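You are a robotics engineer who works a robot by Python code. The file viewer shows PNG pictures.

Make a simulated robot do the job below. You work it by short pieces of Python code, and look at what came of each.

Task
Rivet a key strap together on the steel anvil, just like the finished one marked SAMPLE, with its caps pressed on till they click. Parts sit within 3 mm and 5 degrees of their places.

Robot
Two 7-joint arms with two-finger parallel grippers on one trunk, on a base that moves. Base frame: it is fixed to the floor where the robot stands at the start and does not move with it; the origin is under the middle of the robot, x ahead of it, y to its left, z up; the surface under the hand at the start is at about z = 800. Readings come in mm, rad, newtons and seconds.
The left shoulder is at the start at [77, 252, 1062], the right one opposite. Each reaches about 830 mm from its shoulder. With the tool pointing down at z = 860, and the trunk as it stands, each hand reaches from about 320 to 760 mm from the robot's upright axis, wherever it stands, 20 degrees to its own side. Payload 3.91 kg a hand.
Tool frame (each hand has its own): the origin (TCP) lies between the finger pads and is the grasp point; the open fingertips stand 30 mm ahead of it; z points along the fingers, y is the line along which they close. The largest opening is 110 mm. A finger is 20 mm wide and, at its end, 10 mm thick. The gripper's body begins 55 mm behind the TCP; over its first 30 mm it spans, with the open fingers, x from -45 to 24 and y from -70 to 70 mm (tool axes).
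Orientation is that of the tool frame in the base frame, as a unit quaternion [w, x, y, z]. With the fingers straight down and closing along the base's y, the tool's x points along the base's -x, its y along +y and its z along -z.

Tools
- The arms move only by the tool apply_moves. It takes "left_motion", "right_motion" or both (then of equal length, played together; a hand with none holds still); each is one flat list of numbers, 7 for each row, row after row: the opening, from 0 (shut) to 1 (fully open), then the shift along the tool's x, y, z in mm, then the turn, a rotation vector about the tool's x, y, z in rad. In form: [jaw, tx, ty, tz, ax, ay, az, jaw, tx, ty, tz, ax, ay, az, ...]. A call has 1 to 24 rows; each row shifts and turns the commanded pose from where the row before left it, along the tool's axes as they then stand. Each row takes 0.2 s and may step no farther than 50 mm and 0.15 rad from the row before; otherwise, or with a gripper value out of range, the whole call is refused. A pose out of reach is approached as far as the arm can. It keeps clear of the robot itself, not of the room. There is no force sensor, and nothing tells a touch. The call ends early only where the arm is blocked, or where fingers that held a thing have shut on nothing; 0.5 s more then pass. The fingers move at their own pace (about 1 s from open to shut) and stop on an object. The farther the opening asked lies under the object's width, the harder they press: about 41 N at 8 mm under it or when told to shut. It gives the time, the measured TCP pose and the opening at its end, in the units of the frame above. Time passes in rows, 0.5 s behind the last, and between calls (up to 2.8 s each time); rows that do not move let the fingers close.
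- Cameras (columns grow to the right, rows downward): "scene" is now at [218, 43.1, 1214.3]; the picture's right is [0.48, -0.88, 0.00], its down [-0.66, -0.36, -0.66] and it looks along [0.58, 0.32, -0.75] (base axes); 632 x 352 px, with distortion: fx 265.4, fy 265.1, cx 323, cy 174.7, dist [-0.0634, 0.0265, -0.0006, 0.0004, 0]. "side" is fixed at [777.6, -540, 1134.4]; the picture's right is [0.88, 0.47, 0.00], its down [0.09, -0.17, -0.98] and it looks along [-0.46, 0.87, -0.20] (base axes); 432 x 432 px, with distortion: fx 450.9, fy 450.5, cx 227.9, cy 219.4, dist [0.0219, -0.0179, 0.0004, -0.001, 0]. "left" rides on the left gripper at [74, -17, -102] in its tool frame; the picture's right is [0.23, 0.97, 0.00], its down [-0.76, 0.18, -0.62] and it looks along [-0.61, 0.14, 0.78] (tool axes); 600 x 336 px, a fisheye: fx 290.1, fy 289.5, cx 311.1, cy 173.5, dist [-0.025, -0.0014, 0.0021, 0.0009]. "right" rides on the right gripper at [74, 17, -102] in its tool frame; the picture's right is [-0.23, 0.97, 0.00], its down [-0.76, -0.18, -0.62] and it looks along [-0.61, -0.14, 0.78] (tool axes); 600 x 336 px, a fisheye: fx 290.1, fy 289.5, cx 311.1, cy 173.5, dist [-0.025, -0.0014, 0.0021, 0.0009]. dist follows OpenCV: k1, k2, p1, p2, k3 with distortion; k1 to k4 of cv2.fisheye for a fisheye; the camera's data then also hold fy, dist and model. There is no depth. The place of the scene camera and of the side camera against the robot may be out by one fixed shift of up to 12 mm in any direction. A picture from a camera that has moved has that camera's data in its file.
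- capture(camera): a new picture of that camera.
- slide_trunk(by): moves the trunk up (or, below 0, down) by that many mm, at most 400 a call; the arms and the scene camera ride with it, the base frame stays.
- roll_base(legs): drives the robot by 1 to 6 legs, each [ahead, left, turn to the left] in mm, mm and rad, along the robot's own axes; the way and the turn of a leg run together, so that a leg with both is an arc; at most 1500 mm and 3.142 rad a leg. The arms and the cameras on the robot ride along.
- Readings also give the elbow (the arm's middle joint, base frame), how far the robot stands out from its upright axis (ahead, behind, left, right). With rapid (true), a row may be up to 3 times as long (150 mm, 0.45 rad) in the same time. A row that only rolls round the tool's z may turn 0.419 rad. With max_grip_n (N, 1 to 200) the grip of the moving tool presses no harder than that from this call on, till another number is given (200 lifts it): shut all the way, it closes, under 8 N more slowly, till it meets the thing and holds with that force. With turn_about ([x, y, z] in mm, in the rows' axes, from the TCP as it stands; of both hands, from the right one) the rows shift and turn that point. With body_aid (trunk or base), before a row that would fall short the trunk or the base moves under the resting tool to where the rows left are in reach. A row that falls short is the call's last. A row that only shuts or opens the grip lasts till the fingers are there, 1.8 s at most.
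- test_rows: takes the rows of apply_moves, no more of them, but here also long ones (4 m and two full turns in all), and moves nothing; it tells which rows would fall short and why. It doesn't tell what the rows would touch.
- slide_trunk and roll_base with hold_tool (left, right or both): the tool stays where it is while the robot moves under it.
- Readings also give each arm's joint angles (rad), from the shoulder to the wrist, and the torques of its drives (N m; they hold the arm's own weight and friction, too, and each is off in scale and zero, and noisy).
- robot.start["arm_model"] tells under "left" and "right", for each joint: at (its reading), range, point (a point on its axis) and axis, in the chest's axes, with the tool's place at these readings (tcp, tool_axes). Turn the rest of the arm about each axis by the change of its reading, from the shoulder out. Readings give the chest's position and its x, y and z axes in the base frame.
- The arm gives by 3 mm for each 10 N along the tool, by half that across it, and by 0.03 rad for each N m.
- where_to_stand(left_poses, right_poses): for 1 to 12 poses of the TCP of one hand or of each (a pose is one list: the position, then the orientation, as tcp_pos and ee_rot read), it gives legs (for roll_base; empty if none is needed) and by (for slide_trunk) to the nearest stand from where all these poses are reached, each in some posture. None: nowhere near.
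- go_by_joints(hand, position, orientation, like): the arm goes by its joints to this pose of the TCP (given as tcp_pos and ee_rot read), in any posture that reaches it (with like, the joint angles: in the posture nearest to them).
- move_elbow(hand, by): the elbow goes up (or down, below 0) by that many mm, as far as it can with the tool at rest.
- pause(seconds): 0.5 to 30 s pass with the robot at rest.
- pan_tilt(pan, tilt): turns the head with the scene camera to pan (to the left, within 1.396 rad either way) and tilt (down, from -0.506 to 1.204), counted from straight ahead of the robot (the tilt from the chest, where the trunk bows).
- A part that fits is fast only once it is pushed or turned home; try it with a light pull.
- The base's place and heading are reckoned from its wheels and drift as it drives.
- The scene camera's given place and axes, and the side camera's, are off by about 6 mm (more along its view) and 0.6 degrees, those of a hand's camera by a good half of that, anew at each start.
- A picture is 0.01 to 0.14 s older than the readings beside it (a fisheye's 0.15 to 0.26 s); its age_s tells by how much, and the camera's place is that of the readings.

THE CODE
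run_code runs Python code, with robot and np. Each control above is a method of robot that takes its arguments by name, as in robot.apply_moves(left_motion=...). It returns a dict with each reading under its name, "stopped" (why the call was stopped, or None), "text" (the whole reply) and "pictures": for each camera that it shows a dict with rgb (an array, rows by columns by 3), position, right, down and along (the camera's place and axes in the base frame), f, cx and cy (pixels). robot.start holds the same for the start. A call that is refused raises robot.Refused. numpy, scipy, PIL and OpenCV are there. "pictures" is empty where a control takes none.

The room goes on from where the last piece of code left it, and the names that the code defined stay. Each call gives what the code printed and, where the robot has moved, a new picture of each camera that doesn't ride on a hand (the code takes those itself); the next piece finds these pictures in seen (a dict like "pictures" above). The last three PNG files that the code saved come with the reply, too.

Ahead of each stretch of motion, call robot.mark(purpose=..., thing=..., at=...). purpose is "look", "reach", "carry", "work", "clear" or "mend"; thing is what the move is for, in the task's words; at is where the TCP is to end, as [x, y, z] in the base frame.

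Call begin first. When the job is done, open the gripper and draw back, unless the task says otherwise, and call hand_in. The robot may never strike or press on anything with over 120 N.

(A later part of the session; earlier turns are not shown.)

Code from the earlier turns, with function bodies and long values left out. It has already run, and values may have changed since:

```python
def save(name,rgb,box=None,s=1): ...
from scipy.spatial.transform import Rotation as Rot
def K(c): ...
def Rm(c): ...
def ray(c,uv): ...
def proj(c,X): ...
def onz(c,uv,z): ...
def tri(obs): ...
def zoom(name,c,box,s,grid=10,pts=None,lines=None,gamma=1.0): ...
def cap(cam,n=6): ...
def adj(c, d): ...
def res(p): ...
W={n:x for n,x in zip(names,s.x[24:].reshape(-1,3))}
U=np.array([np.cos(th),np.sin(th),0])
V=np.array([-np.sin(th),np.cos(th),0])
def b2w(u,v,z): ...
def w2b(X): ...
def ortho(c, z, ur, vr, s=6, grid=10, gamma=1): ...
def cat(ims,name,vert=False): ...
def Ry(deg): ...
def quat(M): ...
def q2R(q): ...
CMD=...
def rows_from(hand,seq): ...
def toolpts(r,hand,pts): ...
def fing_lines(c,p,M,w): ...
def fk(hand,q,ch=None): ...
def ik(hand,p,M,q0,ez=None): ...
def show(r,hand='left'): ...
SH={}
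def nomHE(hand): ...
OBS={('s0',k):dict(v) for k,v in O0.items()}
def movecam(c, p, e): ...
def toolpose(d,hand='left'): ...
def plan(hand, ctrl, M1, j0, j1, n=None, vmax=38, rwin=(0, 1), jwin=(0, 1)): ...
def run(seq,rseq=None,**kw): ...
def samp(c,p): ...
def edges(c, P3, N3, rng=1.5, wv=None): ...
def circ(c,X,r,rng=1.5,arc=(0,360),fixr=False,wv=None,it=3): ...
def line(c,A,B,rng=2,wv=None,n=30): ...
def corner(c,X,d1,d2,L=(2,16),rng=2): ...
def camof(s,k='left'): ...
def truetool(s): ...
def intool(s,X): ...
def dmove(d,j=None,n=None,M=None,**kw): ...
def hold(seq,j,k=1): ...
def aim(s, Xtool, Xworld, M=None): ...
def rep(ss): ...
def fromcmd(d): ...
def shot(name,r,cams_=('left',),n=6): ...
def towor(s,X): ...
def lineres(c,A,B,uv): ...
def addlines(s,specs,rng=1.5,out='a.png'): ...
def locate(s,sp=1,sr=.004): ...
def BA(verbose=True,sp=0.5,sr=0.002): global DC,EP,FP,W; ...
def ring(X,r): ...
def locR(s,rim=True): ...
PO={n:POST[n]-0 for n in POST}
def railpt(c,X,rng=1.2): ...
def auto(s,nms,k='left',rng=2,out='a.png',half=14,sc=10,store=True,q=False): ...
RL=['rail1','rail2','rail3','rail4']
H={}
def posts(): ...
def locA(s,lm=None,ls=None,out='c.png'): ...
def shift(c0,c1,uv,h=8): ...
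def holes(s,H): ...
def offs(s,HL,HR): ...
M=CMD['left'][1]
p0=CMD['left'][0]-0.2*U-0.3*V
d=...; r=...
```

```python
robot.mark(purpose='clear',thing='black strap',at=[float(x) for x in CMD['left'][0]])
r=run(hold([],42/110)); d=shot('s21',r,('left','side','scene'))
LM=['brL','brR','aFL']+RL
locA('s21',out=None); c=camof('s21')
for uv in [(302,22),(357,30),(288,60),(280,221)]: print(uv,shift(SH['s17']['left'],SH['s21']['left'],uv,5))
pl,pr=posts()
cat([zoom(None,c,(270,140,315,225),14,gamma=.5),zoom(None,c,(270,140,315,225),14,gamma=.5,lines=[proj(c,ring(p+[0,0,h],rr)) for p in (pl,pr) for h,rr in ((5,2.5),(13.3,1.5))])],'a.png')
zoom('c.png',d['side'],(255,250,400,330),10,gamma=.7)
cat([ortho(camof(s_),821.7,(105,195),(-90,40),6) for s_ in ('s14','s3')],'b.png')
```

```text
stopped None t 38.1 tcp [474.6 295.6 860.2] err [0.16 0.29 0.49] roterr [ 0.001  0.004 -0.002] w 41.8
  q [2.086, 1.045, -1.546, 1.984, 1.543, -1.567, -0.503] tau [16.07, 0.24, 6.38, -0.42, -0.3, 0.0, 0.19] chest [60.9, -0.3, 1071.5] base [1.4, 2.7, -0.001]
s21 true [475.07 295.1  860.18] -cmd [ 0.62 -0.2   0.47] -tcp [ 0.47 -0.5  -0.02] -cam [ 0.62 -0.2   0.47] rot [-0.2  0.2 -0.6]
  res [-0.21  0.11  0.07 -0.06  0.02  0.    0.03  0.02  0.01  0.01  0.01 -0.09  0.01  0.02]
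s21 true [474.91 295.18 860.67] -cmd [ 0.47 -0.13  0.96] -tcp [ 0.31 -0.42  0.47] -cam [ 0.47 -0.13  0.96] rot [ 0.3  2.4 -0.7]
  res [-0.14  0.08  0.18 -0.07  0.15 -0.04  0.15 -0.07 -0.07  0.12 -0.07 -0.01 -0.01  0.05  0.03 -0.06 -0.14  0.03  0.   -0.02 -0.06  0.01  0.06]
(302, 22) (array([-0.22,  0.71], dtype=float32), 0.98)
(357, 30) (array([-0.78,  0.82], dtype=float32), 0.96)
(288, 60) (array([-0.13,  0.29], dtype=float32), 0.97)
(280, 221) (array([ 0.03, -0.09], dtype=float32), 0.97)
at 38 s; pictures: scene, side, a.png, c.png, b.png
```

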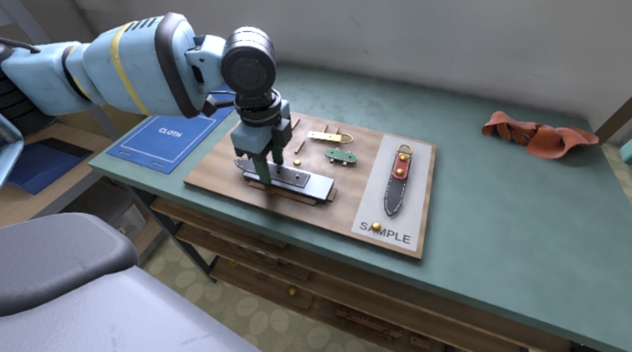

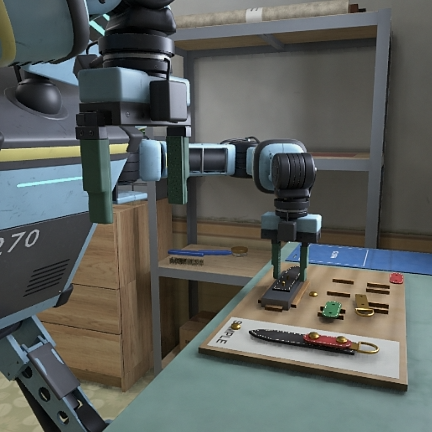

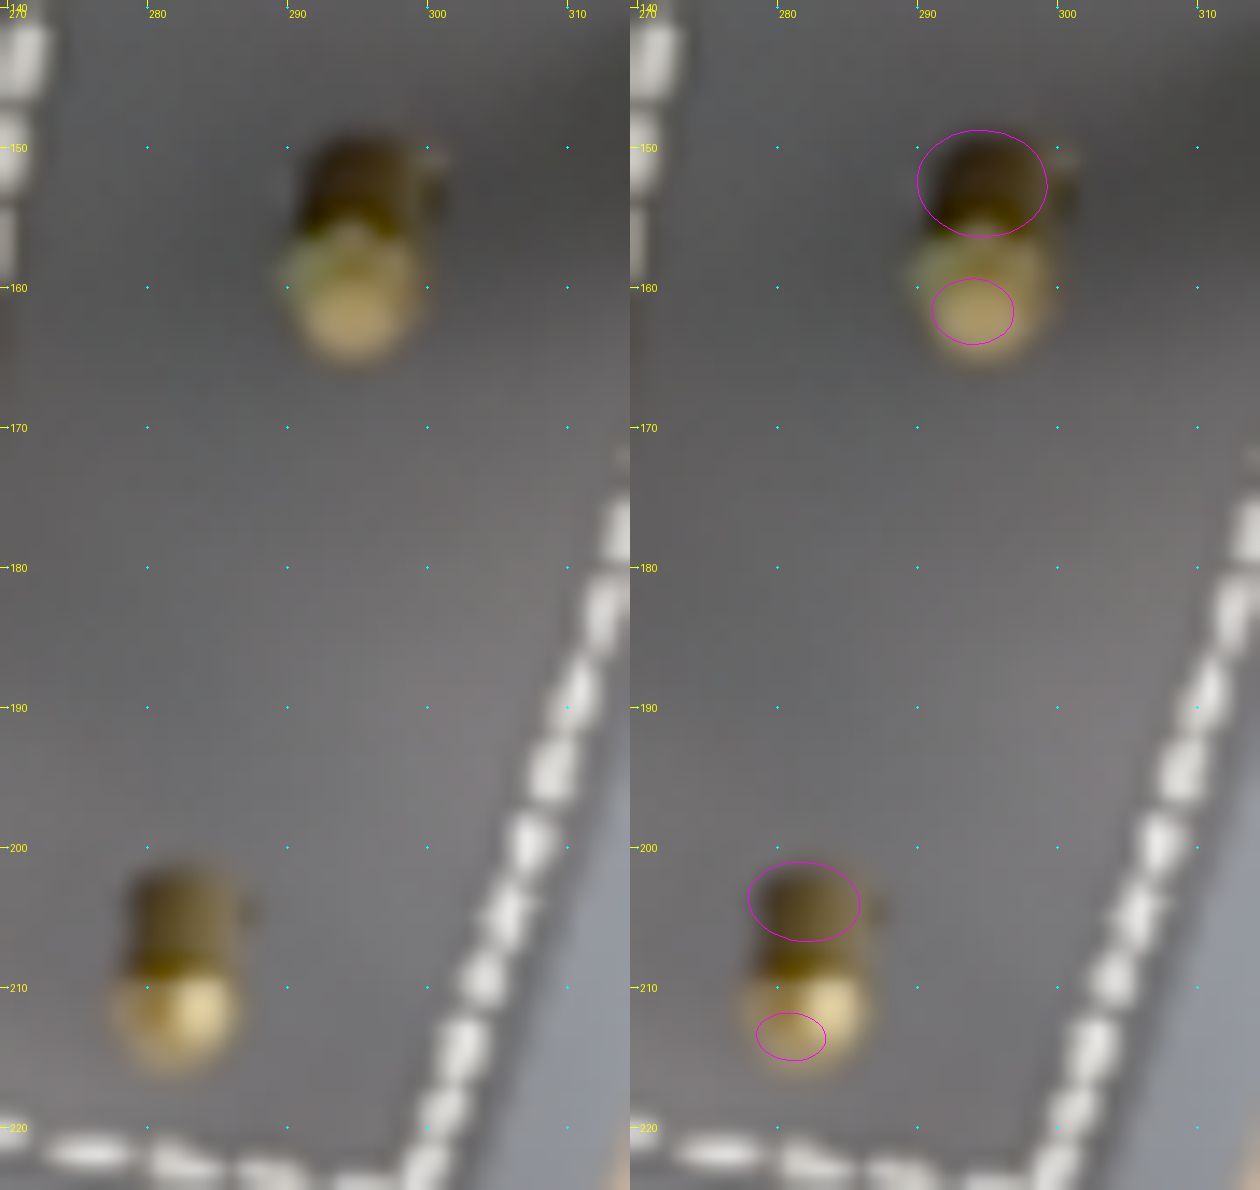

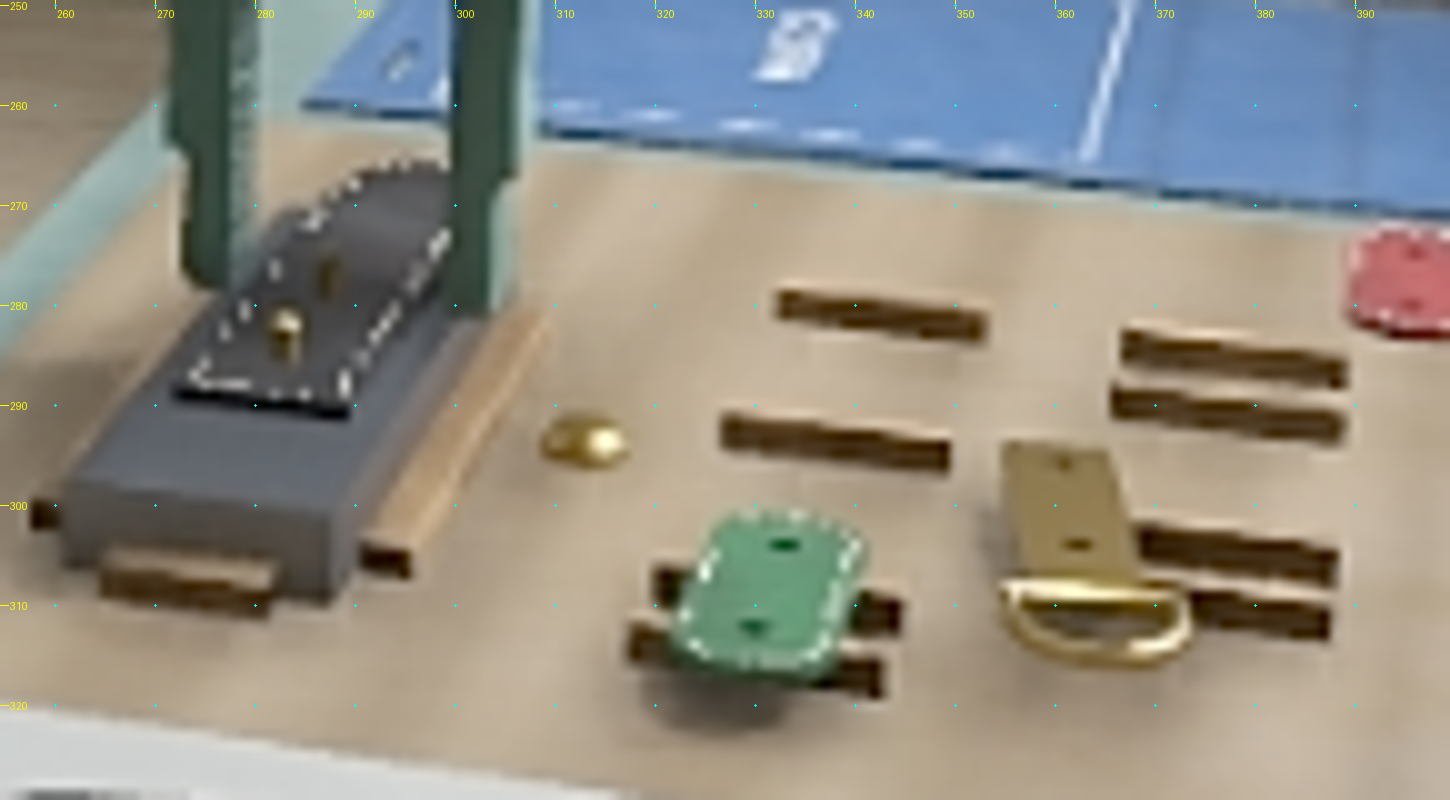

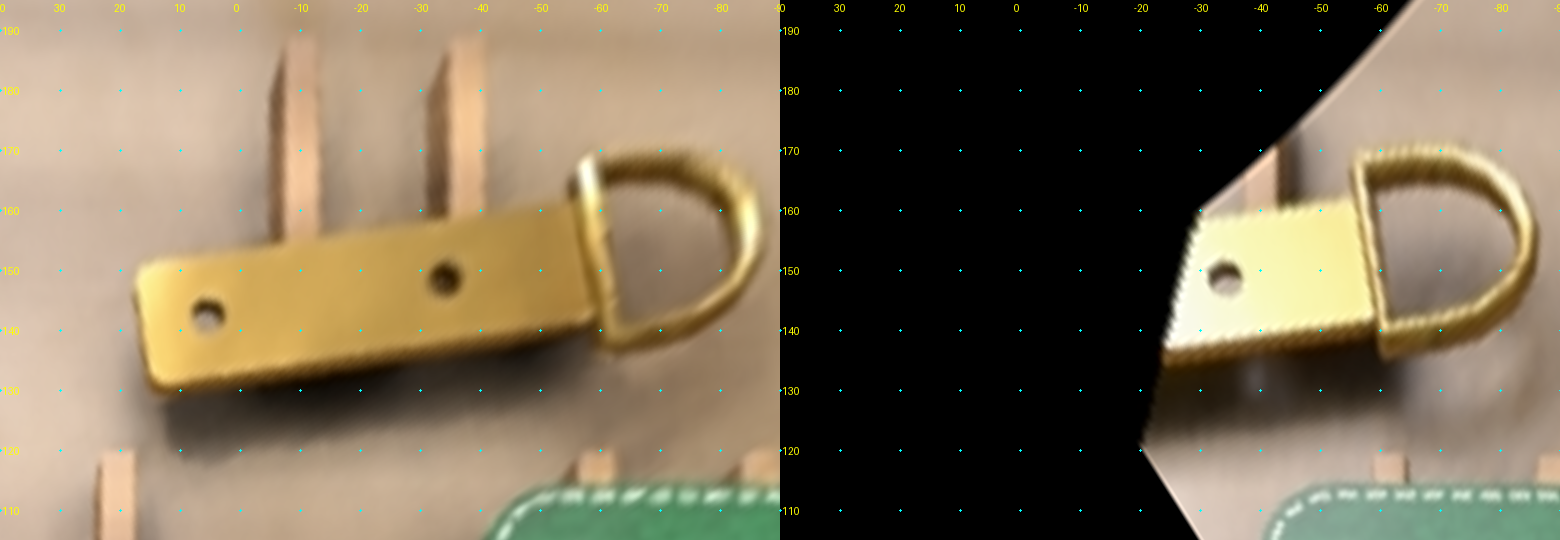

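```python
for n in PO: PO[n]=PO[n]+0.3*U-0.1*V
db=W['brL']-W['brR']; yb=np.degrees(np.arctan2(db[1],db[0]))-180; M=Ry(yb); tgt=W['brL']-M@[2,-0.3,0]; tgt[2]=848.2; print(yb,tgt)
robot.mark(purpose='reach',thing='brass ring plate',at=[float(x) for x in tgt])
seq=plan('left',[CMD['left'][0]+[0,0,70],tgt+[0,0,70],tgt],M,42/110,36/110,n=10,rwin=(.15,.85),jwin=(.3,.6))
print([ w2b(q[0]).round().tolist() for q in seq])
r=run(hold(seq,36/110,3)); d=shot('s22',r,('left','side'))
zoom('a.png',d['left'],(0,0,600,336),3,grid=20)
auto('s22',['brL','brR','gL','rail4','aFL'],rng=2,out='c.png'); locate('s22')
for n in ('brL','brR'): print(intool('s22',W[n]))
zoom('b.png',d['side'],(330,265,400,325),14,gamma=.7)
```

```text
-74.15700605562627 [620.034 284.987 848.2  ]
[[0.0, 32.0, 866.0], [7.0, 31.0, 883.0], [27.0, 27.0, 900.0], [53.0, 22.0, 906.0], [79.0, 16.0, 906.0], [105.0, 11.0, 898.0], [127.0, 7.0, 884.0], [140.0, 4.0, 866.0], [143.0, 3.0, 853.0], [143.0, 3.0, 848.0]]
stopped None t 40.8 tcp [620.3 285.4 849. ] err [0.27 0.41 0.8 ] roterr [ 0.001  0.004 -0.003] w 35.9
  q [2.082, 0.684, -1.559, 1.306, 1.539, -1.543, -0.677] tau [21.36, 0.47, 6.47, -0.22, -0.26, 0.06, 0.2] chest [59.8, -0.5, 1073.9] base [1.4, 2.7, -0.001]
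s22 brL [301.67 129.81] d [0.19 0.09] r 2.70 med 0.10
s22 brR [287.43 186.9 ] d [0.29 0.45] r 2.60 med 0.04
s22 gL [203.14 189.33] d [0.05 0.18] r 2.45 med 0.03
s22 rail4 [360.75  31.  ] d [0.33 0.06] w 5.53
aFL fail
s22 true [619.75 284.95 848.34] -cmd [-0.29 -0.04  0.14] -tcp [-0.55 -0.45 -0.66] -cam [-0.29 -0.04  0.14] rot [-1.  -1.8  1.5]
  res [ 0.08 -0.05 -0.43  0.17  0.18 -0.02 -0.02 -0.05]
[ 1.996 -0.047 26.745]
[-38.017  -0.105  26.654]
at 41 s; pictures: scene, side, a.png, c.png, b.png
```

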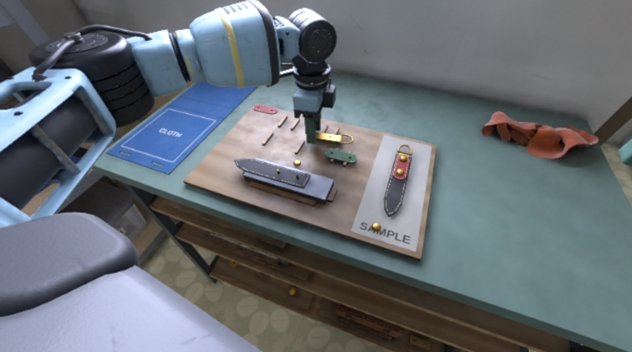

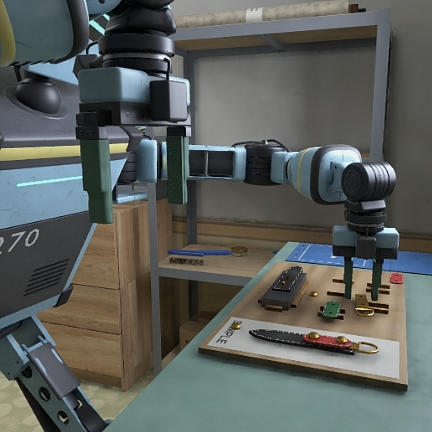

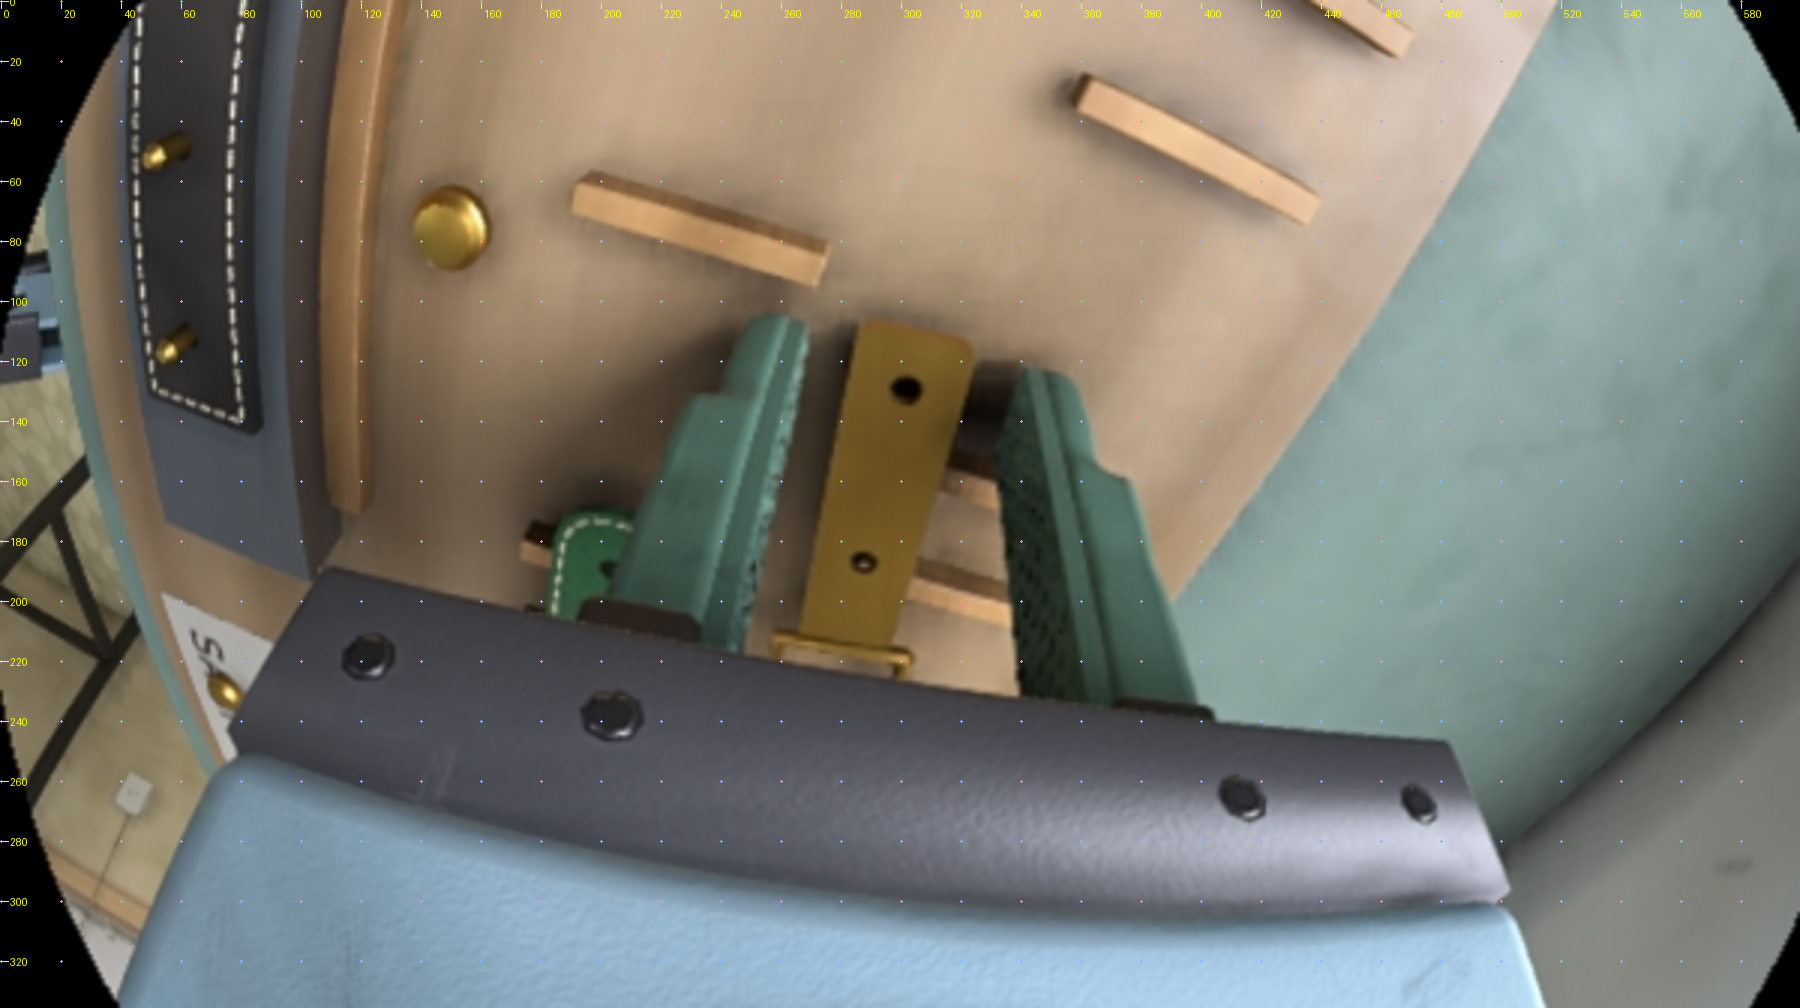

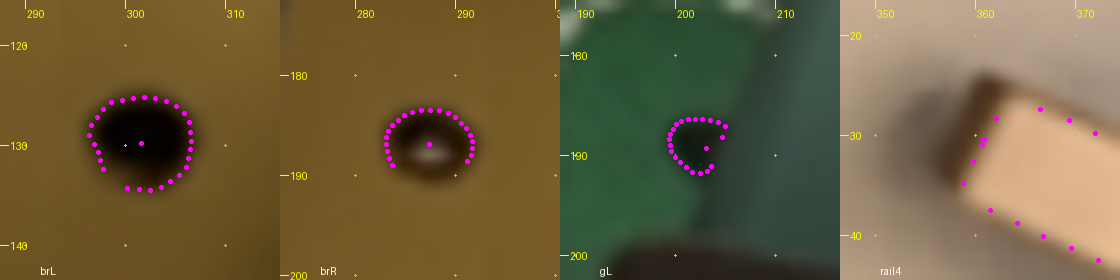

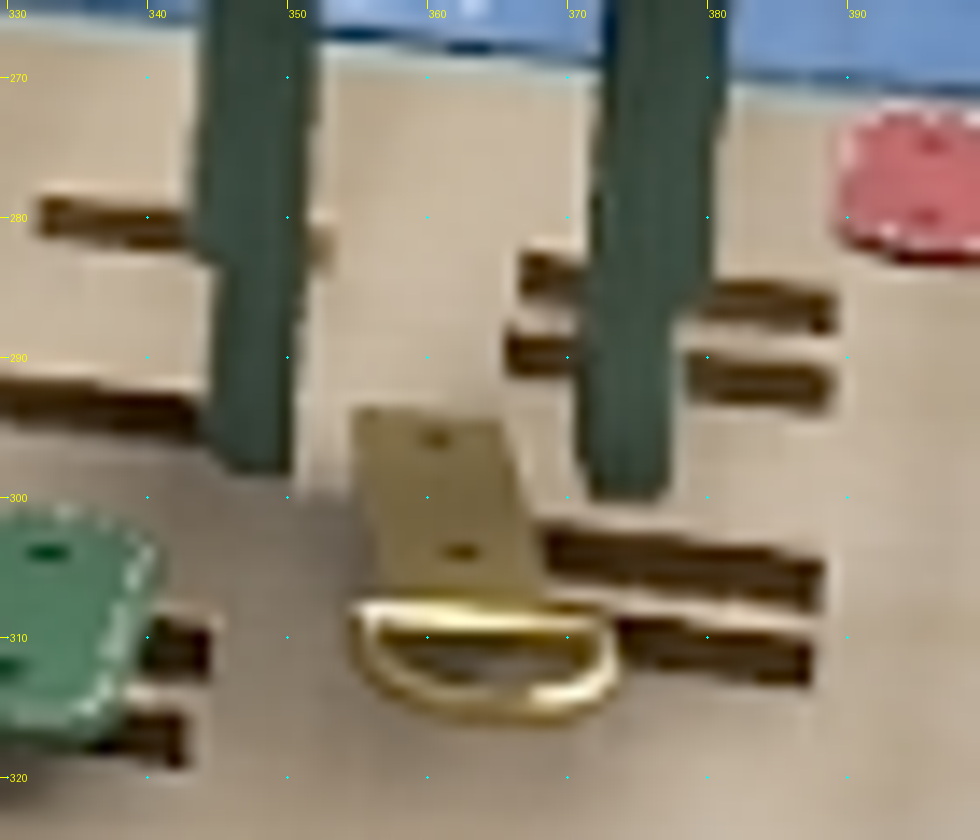

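```python
M=CMD['left'][1]; p0=CMD['left'][0]
r=run(hold([(p0+M@np.array([0,.2,.8]),M,31/110)],0),max_grip_n=35); d=shot('s23',r,('left','side'))
for s_ in ('s22','s23'):
    auto(s_,['rail4','aNR','pNL'],rng=2,out='c.png'); locate(s_); addlines(s_,[('aFL','aFR',.3,.95)],rng=1.5,out=None); locate(s_)
c=camof('s23'); H={}
for n in ('brL','brR'):
    X,r_,E,m=circ(c,W[n],2.75,1.2,wv=(1,1,0)); H[n]=intool('s23',X); print(n,X-W[n],H[n],proj(c,X),r_,m)
zoom('a.png',c,(220,90,380,235),7,gamma=.8)
zoom('b.png',d['side'],(330,265,400,325),14,gamma=.7)
```

```text
stopped None t 42.0 tcp [620.6 285.5 848.4] err [0.37 0.46 1.  ] roterr [0.001 0.004 0.004] w 19.6
  q [2.08, 0.684, -1.559, 1.306, 1.538, -1.543, -0.668] tau [21.3, 0.08, 6.19, 0.24, -0.34, 0.01, 0.19] chest [59.8, -0.5, 1073.9] base [1.4, 2.7, -0.001]
s22 rail4 [360.75  30.97] d [ 0.02 -0.  ] w 5.53
s22 aNR [ 55.09 173.63] d [ 1.29 -0.36] 
s22 pNL [ 52.76 196.51] d [1.74 0.05] 
s22 true [619.63 285.14 848.51] -cmd [-0.4   0.15  0.31] -tcp [-0.67 -0.26 -0.49] -cam [-0.4   0.15  0.31] rot [-4.  -2.2 -3.7]
  res [ 0.15  0.01  0.    0.08  0.84  0.15 -0.54 -0.05 -0.15 -0.17 -0.05 -0.05]
s22 true [619.67 285.07 848.28] -cmd [-0.36  0.09  0.08] -tcp [-0.63 -0.33 -0.72] -cam [-0.36  0.09  0.08] rot [-5.2 -3.  -3.5]
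  res [ 0.12  0.05 -0.06  0.14  0.69  0.2  -0.41 -0.16 -0.4  -0.12 -0.24 -0.07 -0.07  0.16  0.34]
s23 rail4 [361.84  32.18] d [ 1.04 -0.03] w 5.50
s23 aNR [ 53.68 172.55] d [0.79 1.45] 
s23 pNL [ 51.34 195.7 ] d [0.71 1.78] 
s23 true [619.48 285.1  847.57] -cmd [-0.75  0.06  0.17] -tcp [-1.12 -0.4  -0.83] -cam [-0.75  0.06  0.17] rot [-0.6  1.8  4.5]
  res [-0.01 -0.03  0.02  0.06 -0.02 -0.03]
s23 true [619.77 285.07 846.74] -cmd [-0.45  0.03 -0.66] -tcp [-0.83 -0.43 -1.66] -cam [-0.45  0.03 -0.66] rot [-1.5  5.7  3.9]
  res [-0.03 -0.03 -0.19  0.12 -0.03 -0.06 -0.02  0.08  0.15]
brL [-0.436  0.986  0.   ] [ 2.913 -0.061 25.149] [302.06  129.812] 2.48063367554559 0.06547683432357876
brR [-0.431  0.89   0.   ] [-37.193  -0.239  24.997] [286.879 187.878] 2.740025711251354 0.08898852489339037
at 42 s; pictures: scene, side, c.png, a.png, b.png
```

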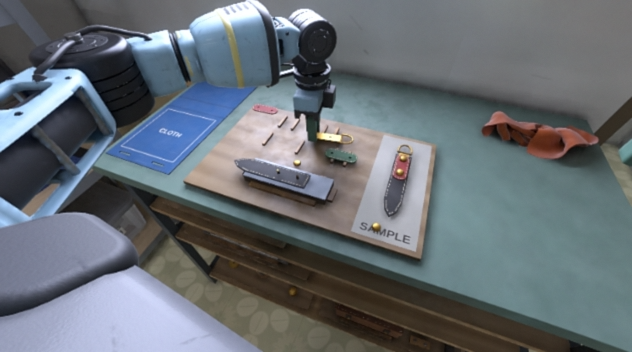

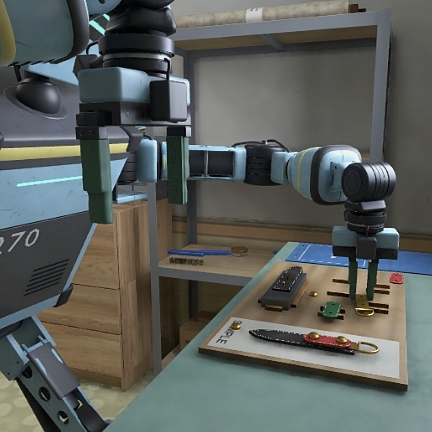

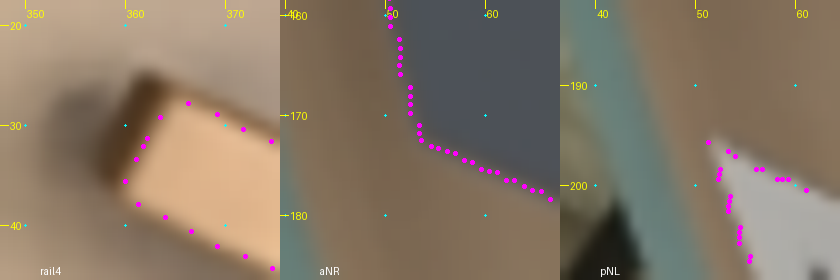

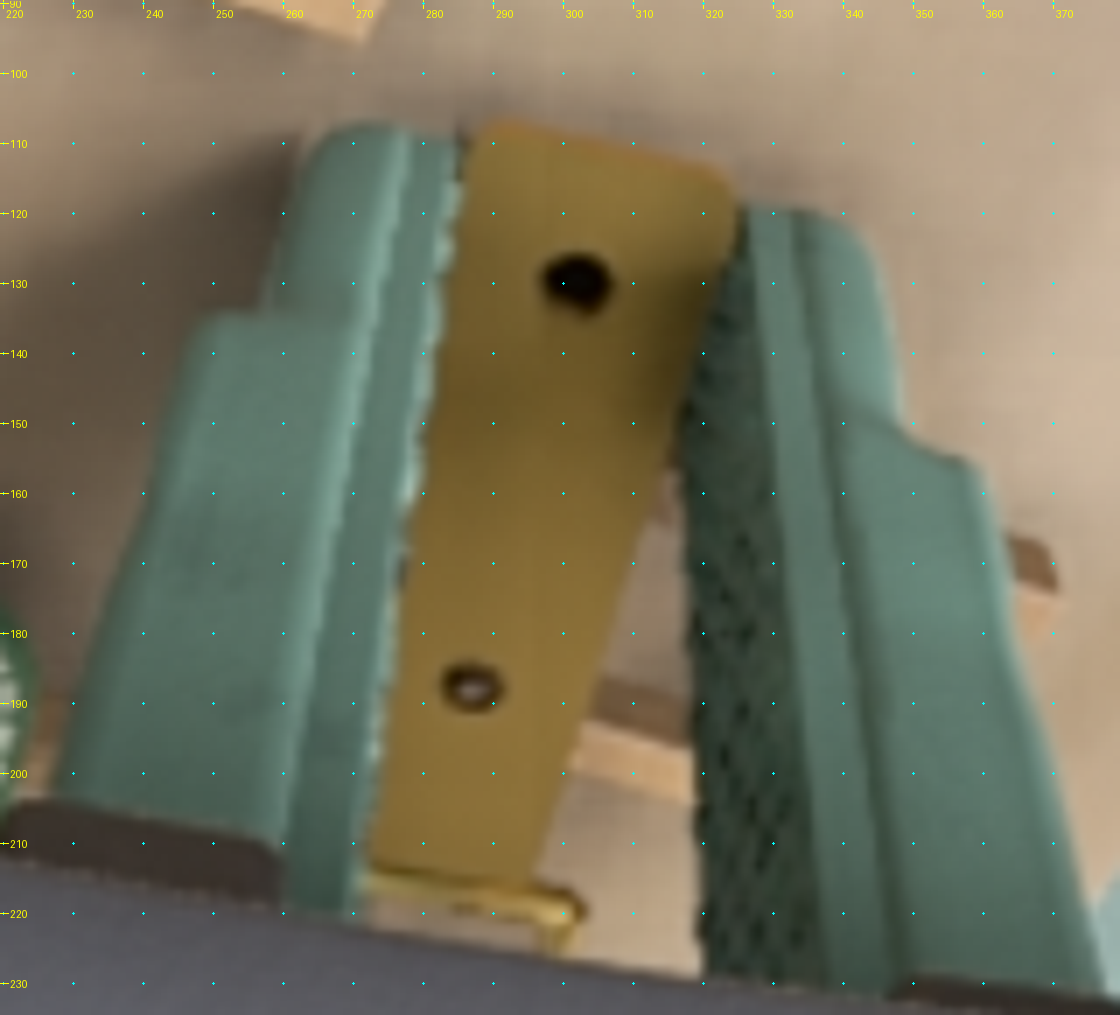

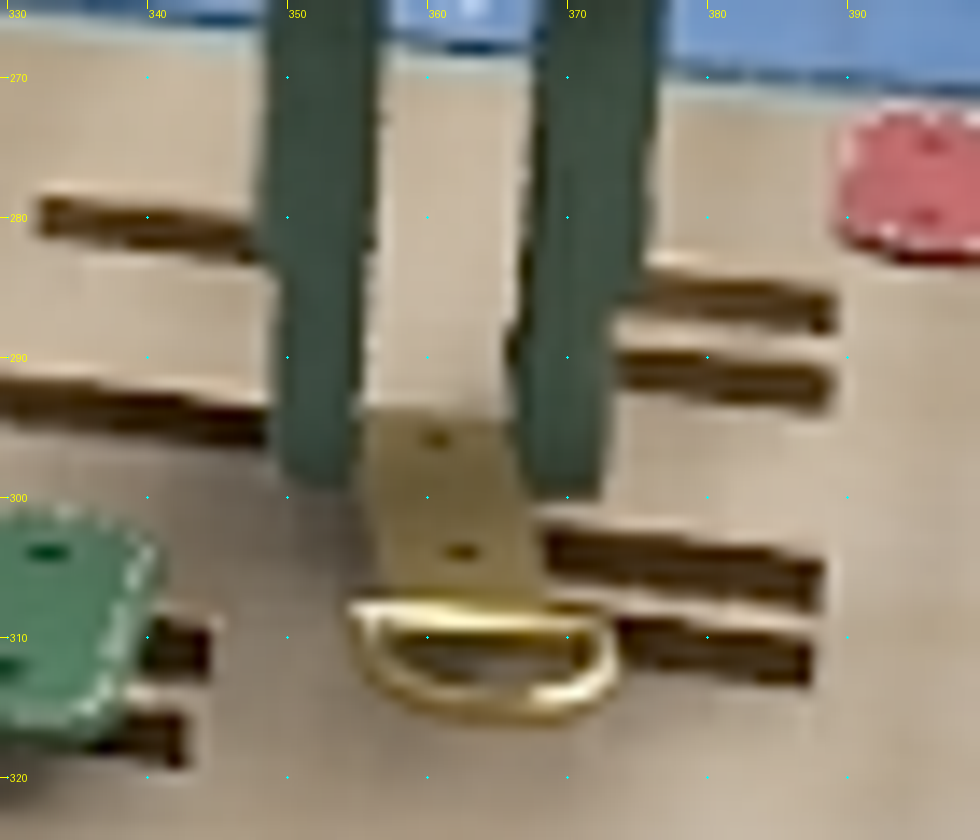

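```python
OBS[('s22','left')].pop('gL'); pts=[]
for s_ in ('s22','s23'):
    c=camof(s_); pp=[]
    for n in ('brL','brR'):
        X,r_,E,m=circ(c,W[n],2.7,1.2,wv=(1,1,-.3),fixr=True); OBS[(s_,'left')][n]=tuple(proj(c,X)); print(s_,n,proj(c,X),m)
        u,v=proj(c,X).round().astype(int); pts.append(zoom(None,c,(u-9,v-9,u+9,v+9),20,pts=proj(c,E)))
cat(pts,'a.png')
for s_ in ('s17','s18','s19','s20','s4'): OBS.pop((s_,'left'))
BA(); rep(['s21','s22','s23'])
c=camof('s23'); H={n:intool('s23',onz(c,OBS[('s23','left')][n],W[n][2])) for n in ('brL','brR')}; print(H)
for n in ['recL','recR','brL','brR','redL','redR','gL','bNL','pNL']+RL: print(n,W[n])
```

```text
s22 brL [301.723 129.861] 0.11182185679750622
s22 brR [287.44  187.109] 0.11882178086347972
s23 brL [301.974 130.237] 0.09856657301914806
s23 brR [286.889 187.863] 0.0979095388499398
('s0', 'scene') rms 0.2 {'aFR': [0.2, -0.6], 'scF': [-0.1, 0.6]}
('s0', 'side') rms 0.21 {'bNL': [0.6, -0.1]}
('s0', 'left') rms 0.21 {'postB': [0.5, -0.0]}
('s0', 'right') rms 0.22 {'bNR': [-0.2, -0.7]}
left [ 3.397 -0.862  0.098 -0.003  0.012 -0.002] F [-0.17   0.84  -0.014]
s21 true [474.84 295.22 860.42] -cmd [ 0.4  -0.09  0.72] -tcp [ 0.24 -0.38  0.22] -cam [ 0.4  -0.09  0.72] rot [ 0.3  1.6 -0.3]
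s22 true [619.96 285.02 848.17] -cmd [-0.07  0.03 -0.03] -tcp [-0.34 -0.38 -0.83] -cam [-0.07  0.03 -0.03] rot [-1.   0.9 -4.7]
s23 true [619.88 285.06 847.62] -cmd [-0.34  0.02  0.22] -tcp [-0.72 -0.44 -0.78] -cam [-0.34  0.02  0.22] rot [-0.3  0.8  3. ]
{'brL': array([ 1.963,  0.087, 26.374]), 'brR': array([-38.242,  -0.109,  26.159])}
recL [476.082 282.662 828.966]
recR [481.169 242.941 828.971]
brL [619.419 286.846 821.25 ]
brR [630.274 248.29  821.467]
redL [657.643 473.335 814.85 ]
redR [662.385 433.62  814.853]
gL [585.039 221.219 822.368]
bNL [383.532 457.514 810.787]
pNL [436.937 111.317 811.452]
rail1 [553.878 293.038 818.996]
rail2 [543.826 372.386 818.916]
rail3 [613.788 378.418 819.034]
rail4 [617.951 344.721 819.16 ]
at 42 s; pictures: a.png
```

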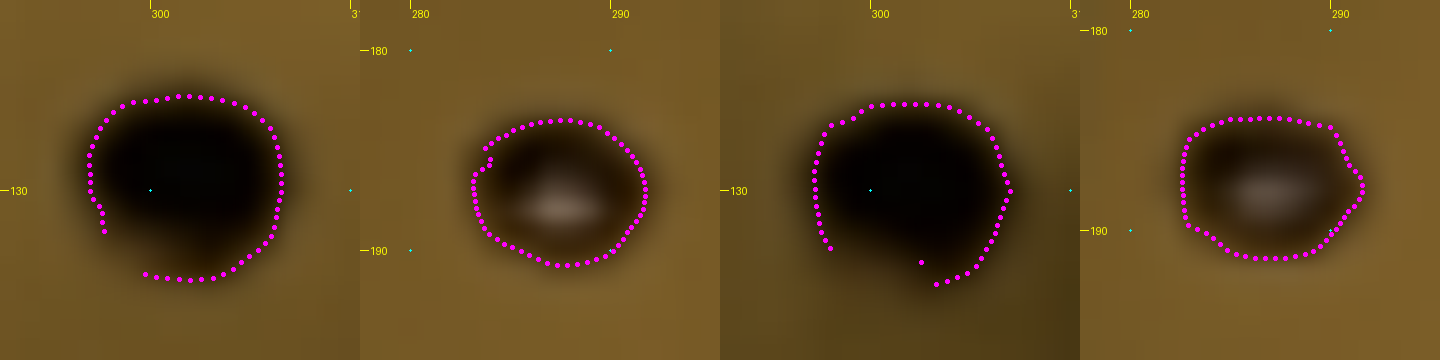

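```python
H={'brL':np.array([1.95,0.05,26.3]),'brR':np.array([-38.1,-0.1,26.1])}
def hover(HL,HR,thick,gap=3):
    pl,pr=posts(); dv=pl-pr; dh=HL-HR
    ya=np.degrees(np.arctan2(dv[1],dv[0]))-180+np.degrees(np.arctan2(dh[1],dh[0])); M=Ry(ya)
    t=(pl+pr)/2+[0,0,13.7+gap+thick]-M@((HL+HR)/2); print(ya,t,(t+M@HL-pl)[:2],(t+M@HR-pr)[:2]); return t,M
tgt,M=hover(H['brL'],H['brR'],2.5)
robot.mark(purpose='carry',thing='brass ring plate',at=[float(x) for x in tgt-[0,0,10]])
seq=plan('left',[CMD['left'][0]+[0,0,60],tgt+[0,0,40],tgt],M,0,0,n=10,rwin=(.15,.85))
r=run(hold(seq,0,4)); d=shot('s24',r,('left','side'))
LM=['gL','aFL']+RL
AS=[('aNL','aNR',.05,.28),('aFL','aFR',.03,.28),('bNL','bNR',.2,.52)]
locA('s24'); H24=holes('s24',H); print(offs('s24',H['brL'],H['brR']))
zoom('a.png',d['left'],(0,0,600,336),3,grid=20)
cat([zoom(None,SH[s_]['left'],(255,100,335,232),8,gamma=.7) for s_ in ('s23','s24')],'b.png')
```

```text
-82.27801643951008 [476.292 280.614 874.369] [-0.01   0.079] [ 0.01  -0.079]
stopped None t 44.9 tcp [475.1 279.8 873.7] err [-1.19 -0.81 -0.67] roterr [-0.001 -0.002  0.005] w 19.6
  q [2.121, 1.014, -1.552, 1.99, 1.566, -1.58, -0.454] tau [16.17, -0.46, 6.52, -0.77, -0.32, -0.01, 0.21] chest [59.8, -0.5, 1073.9] base [1.4, 2.7, -0.001]
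s24 true [475.65 280.73 874.09] -cmd [-0.64  0.12 -0.28] -tcp [0.55 0.93 0.39] -cam [-0.64  0.12 -0.28] rot [2.2 0.3 6.6]
  res [-0.04 -0.   -0.01  0.15  0.05 -0.05 -0.02 -0.2   0.06  0.02 -0.03  0.03]
s24 true [475.52 280.94 873.75] -cmd [-0.77  0.33 -0.61] -tcp [0.42 1.14 0.05] -cam [-0.77  0.33 -0.61] rot [ 0.7 -2.3  5.1]
  res [ 0.04 -0.04  0.07 -0.02 -0.02  0.13 -0.01 -0.06  0.05  0.01 -0.09  0.   -0.07 -0.04 -0.01 -0.05 -0.01  0.03  0.06  0.04  0.03]
brL [ 2.006  0.021 26.3  ] was [ 1.95  0.05 26.3 ] [301.862 130.214] r 2.67 med 0.10
brR [-38.076  -0.176  26.1  ] was [-38.1  -0.1  26.1] [286.823 187.705] r 2.74 med 0.11
post-hole (u,v,z) L [  0.67  -0.52 -18.49] R [  0.46  -0.36 -18.67]
(array([ 0.615, -0.36 ,  0.   ]), np.float64(-0.005129393645240477))
at 45 s; pictures: scene, side, c.png, a.png, b.png
```

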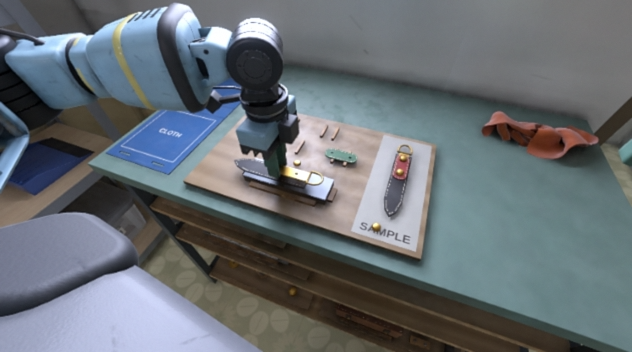

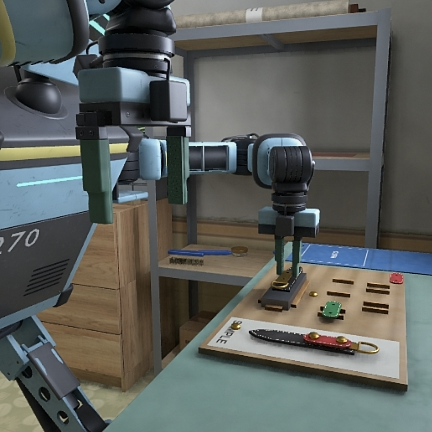

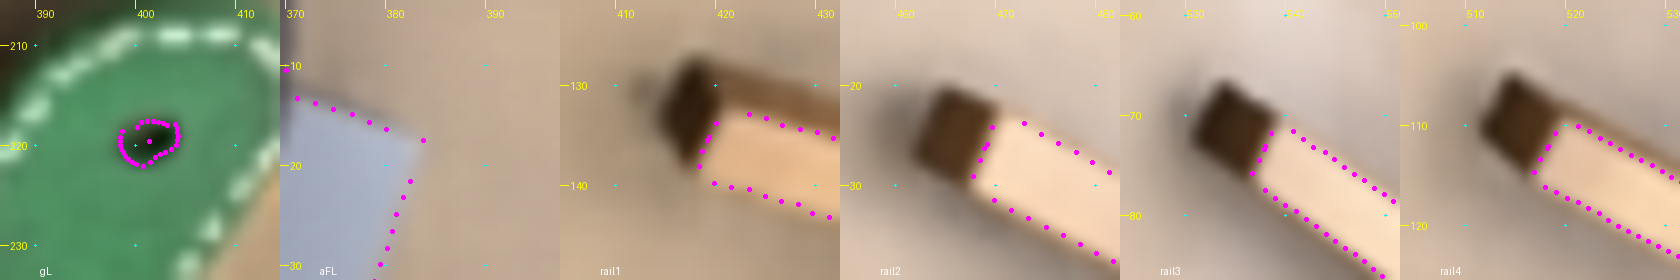

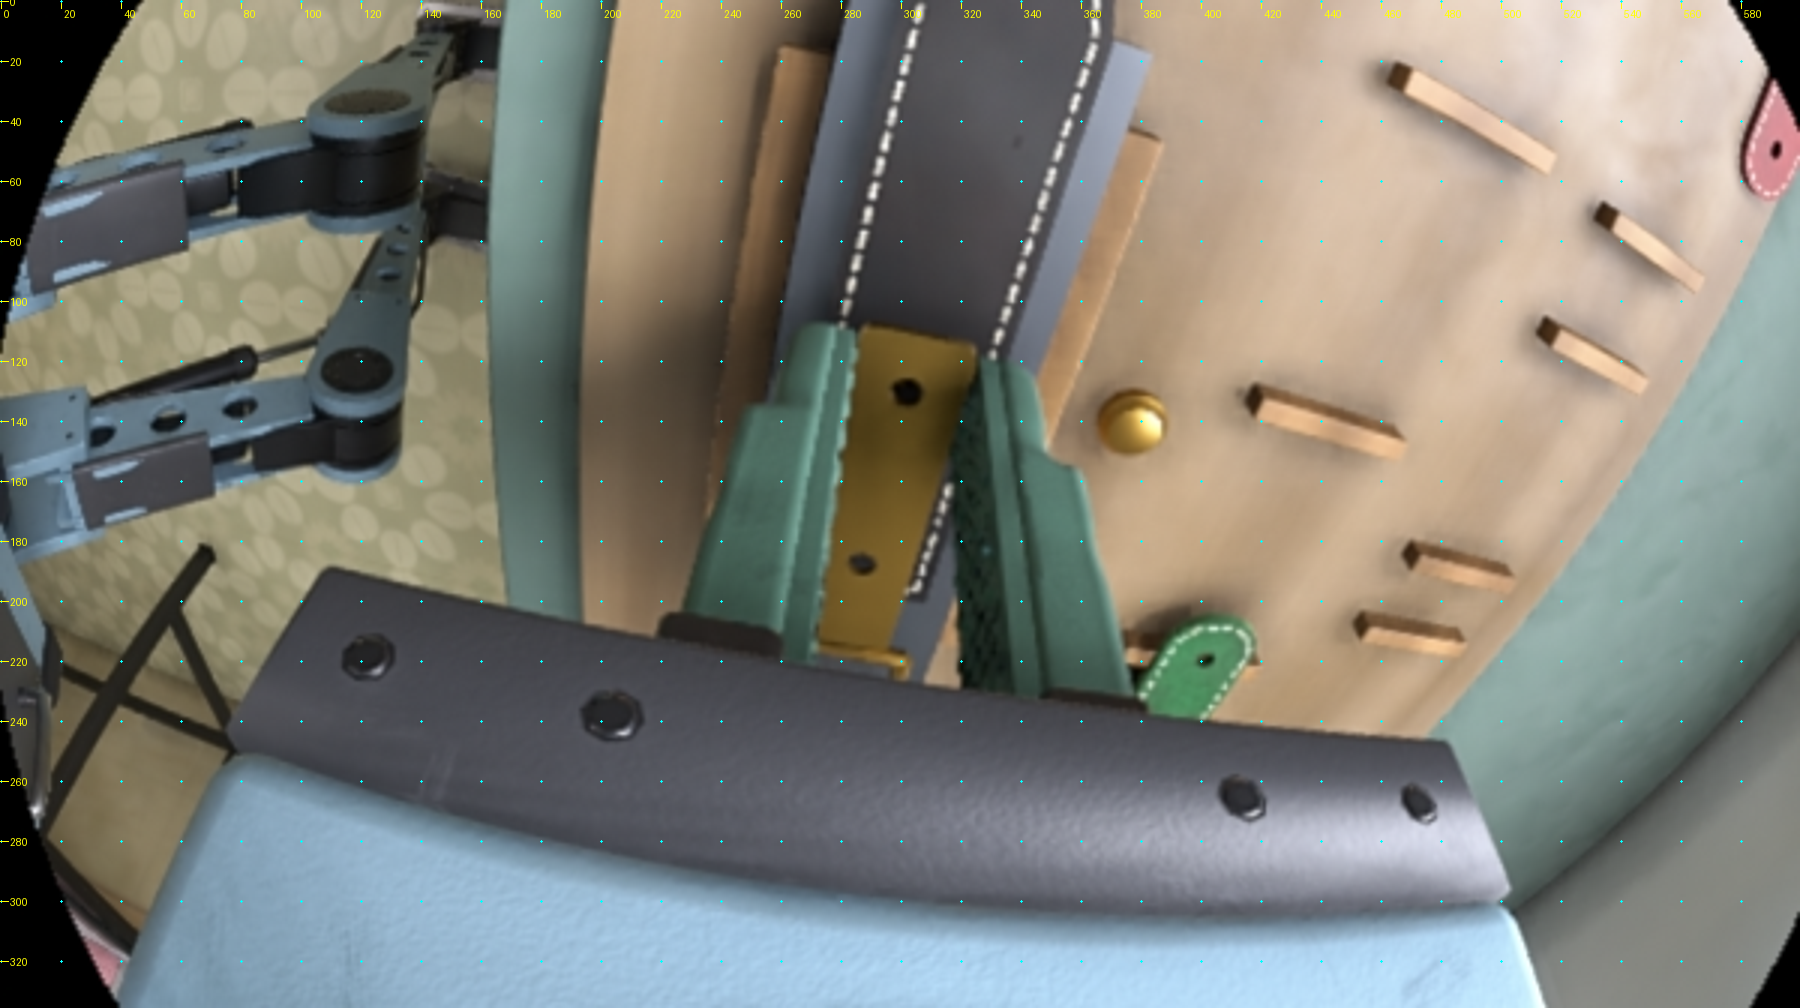

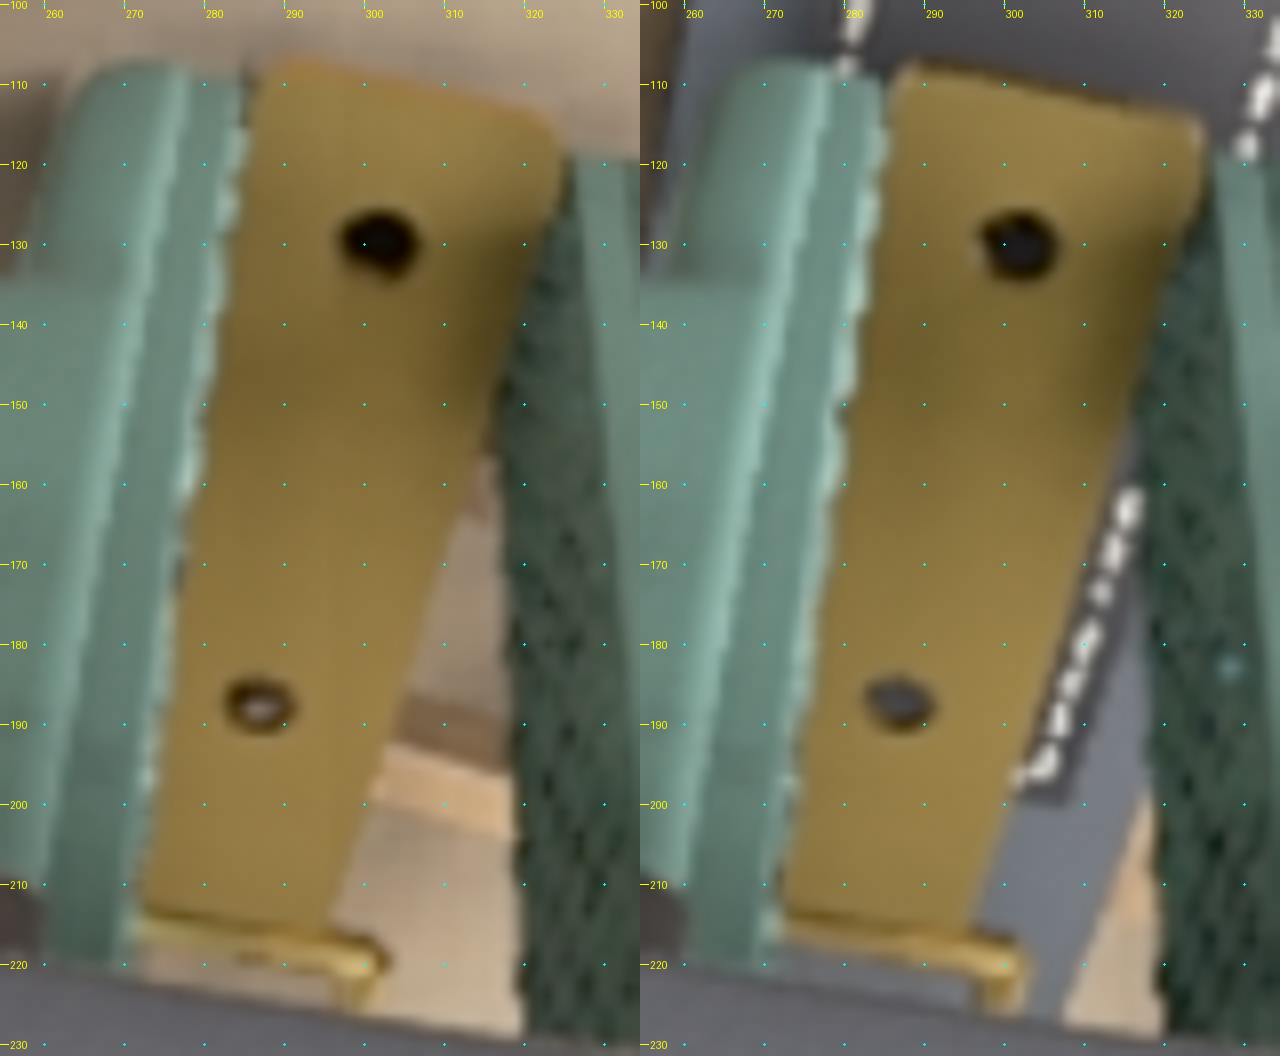

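```python
M=Rot.from_rotvec([0,0,-.003]).as_matrix()@CMD['left'][1]; p0=CMD['left'][0]+0.5*U-0.4*V
r=run(hold([(p0+[0,0,-z],M,0) for z in (.8,2,3.5,5.2)],0,3)); d=shot('s25',r,('left','side'))
locA('s25',out=None); print(offs('s25',H['brL'],H['brR']))
cat([zoom(None,SH[s_]['left'],(255,100,335,232),8,gamma=.7) for s_ in ('s24','s25')],'b.png')
```

```text
stopped None t 46.4 tcp [476.  279.8 869.4] err [-0.84 -0.48  0.23] roterr [ 0.  0. -0.] w 19.6
  q [2.11, 1.009, -1.555, 1.988, 1.557, -1.573, -0.461] tau [16.14, -0.74, 6.67, -0.53, -0.25, 0.12, 0.17] chest [59.8, -0.5, 1073.9] base [1.4, 2.7, -0.001]
s25 true [476.13 279.96 868.8 ] -cmd [-0.7  -0.33 -0.37] -tcp [ 0.13  0.16 -0.6 ] -cam [-0.7  -0.33 -0.37] rot [-0.7 -2.2 -0.8]
  res [ 0.22 -0.15 -0.03 -0.28 -0.    0.18 -0.08  0.04  0.02  0.07 -0.07  0.09]
s25 true [476.13 279.92 868.68] -cmd [-0.71 -0.37 -0.48] -tcp [ 0.13  0.12 -0.72] -cam [-0.71 -0.37 -0.48] rot [-0.3 -3.  -0.5]
  res [ 0.18 -0.11 -0.02 -0.3  -0.02  0.16 -0.06  0.02  0.    0.07 -0.09  0.08 -0.01 -0.03 -0.05  0.03  0.02  0.01 -0.01  0.03  0.05]
post-hole (u,v,z) L [  0.16   0.61 -13.42] R [  0.3    0.77 -13.64]
(array([0.143, 0.715, 0.   ]), np.float64(0.003486388325043121))
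at 46 s; pictures: scene, side, b.png
```

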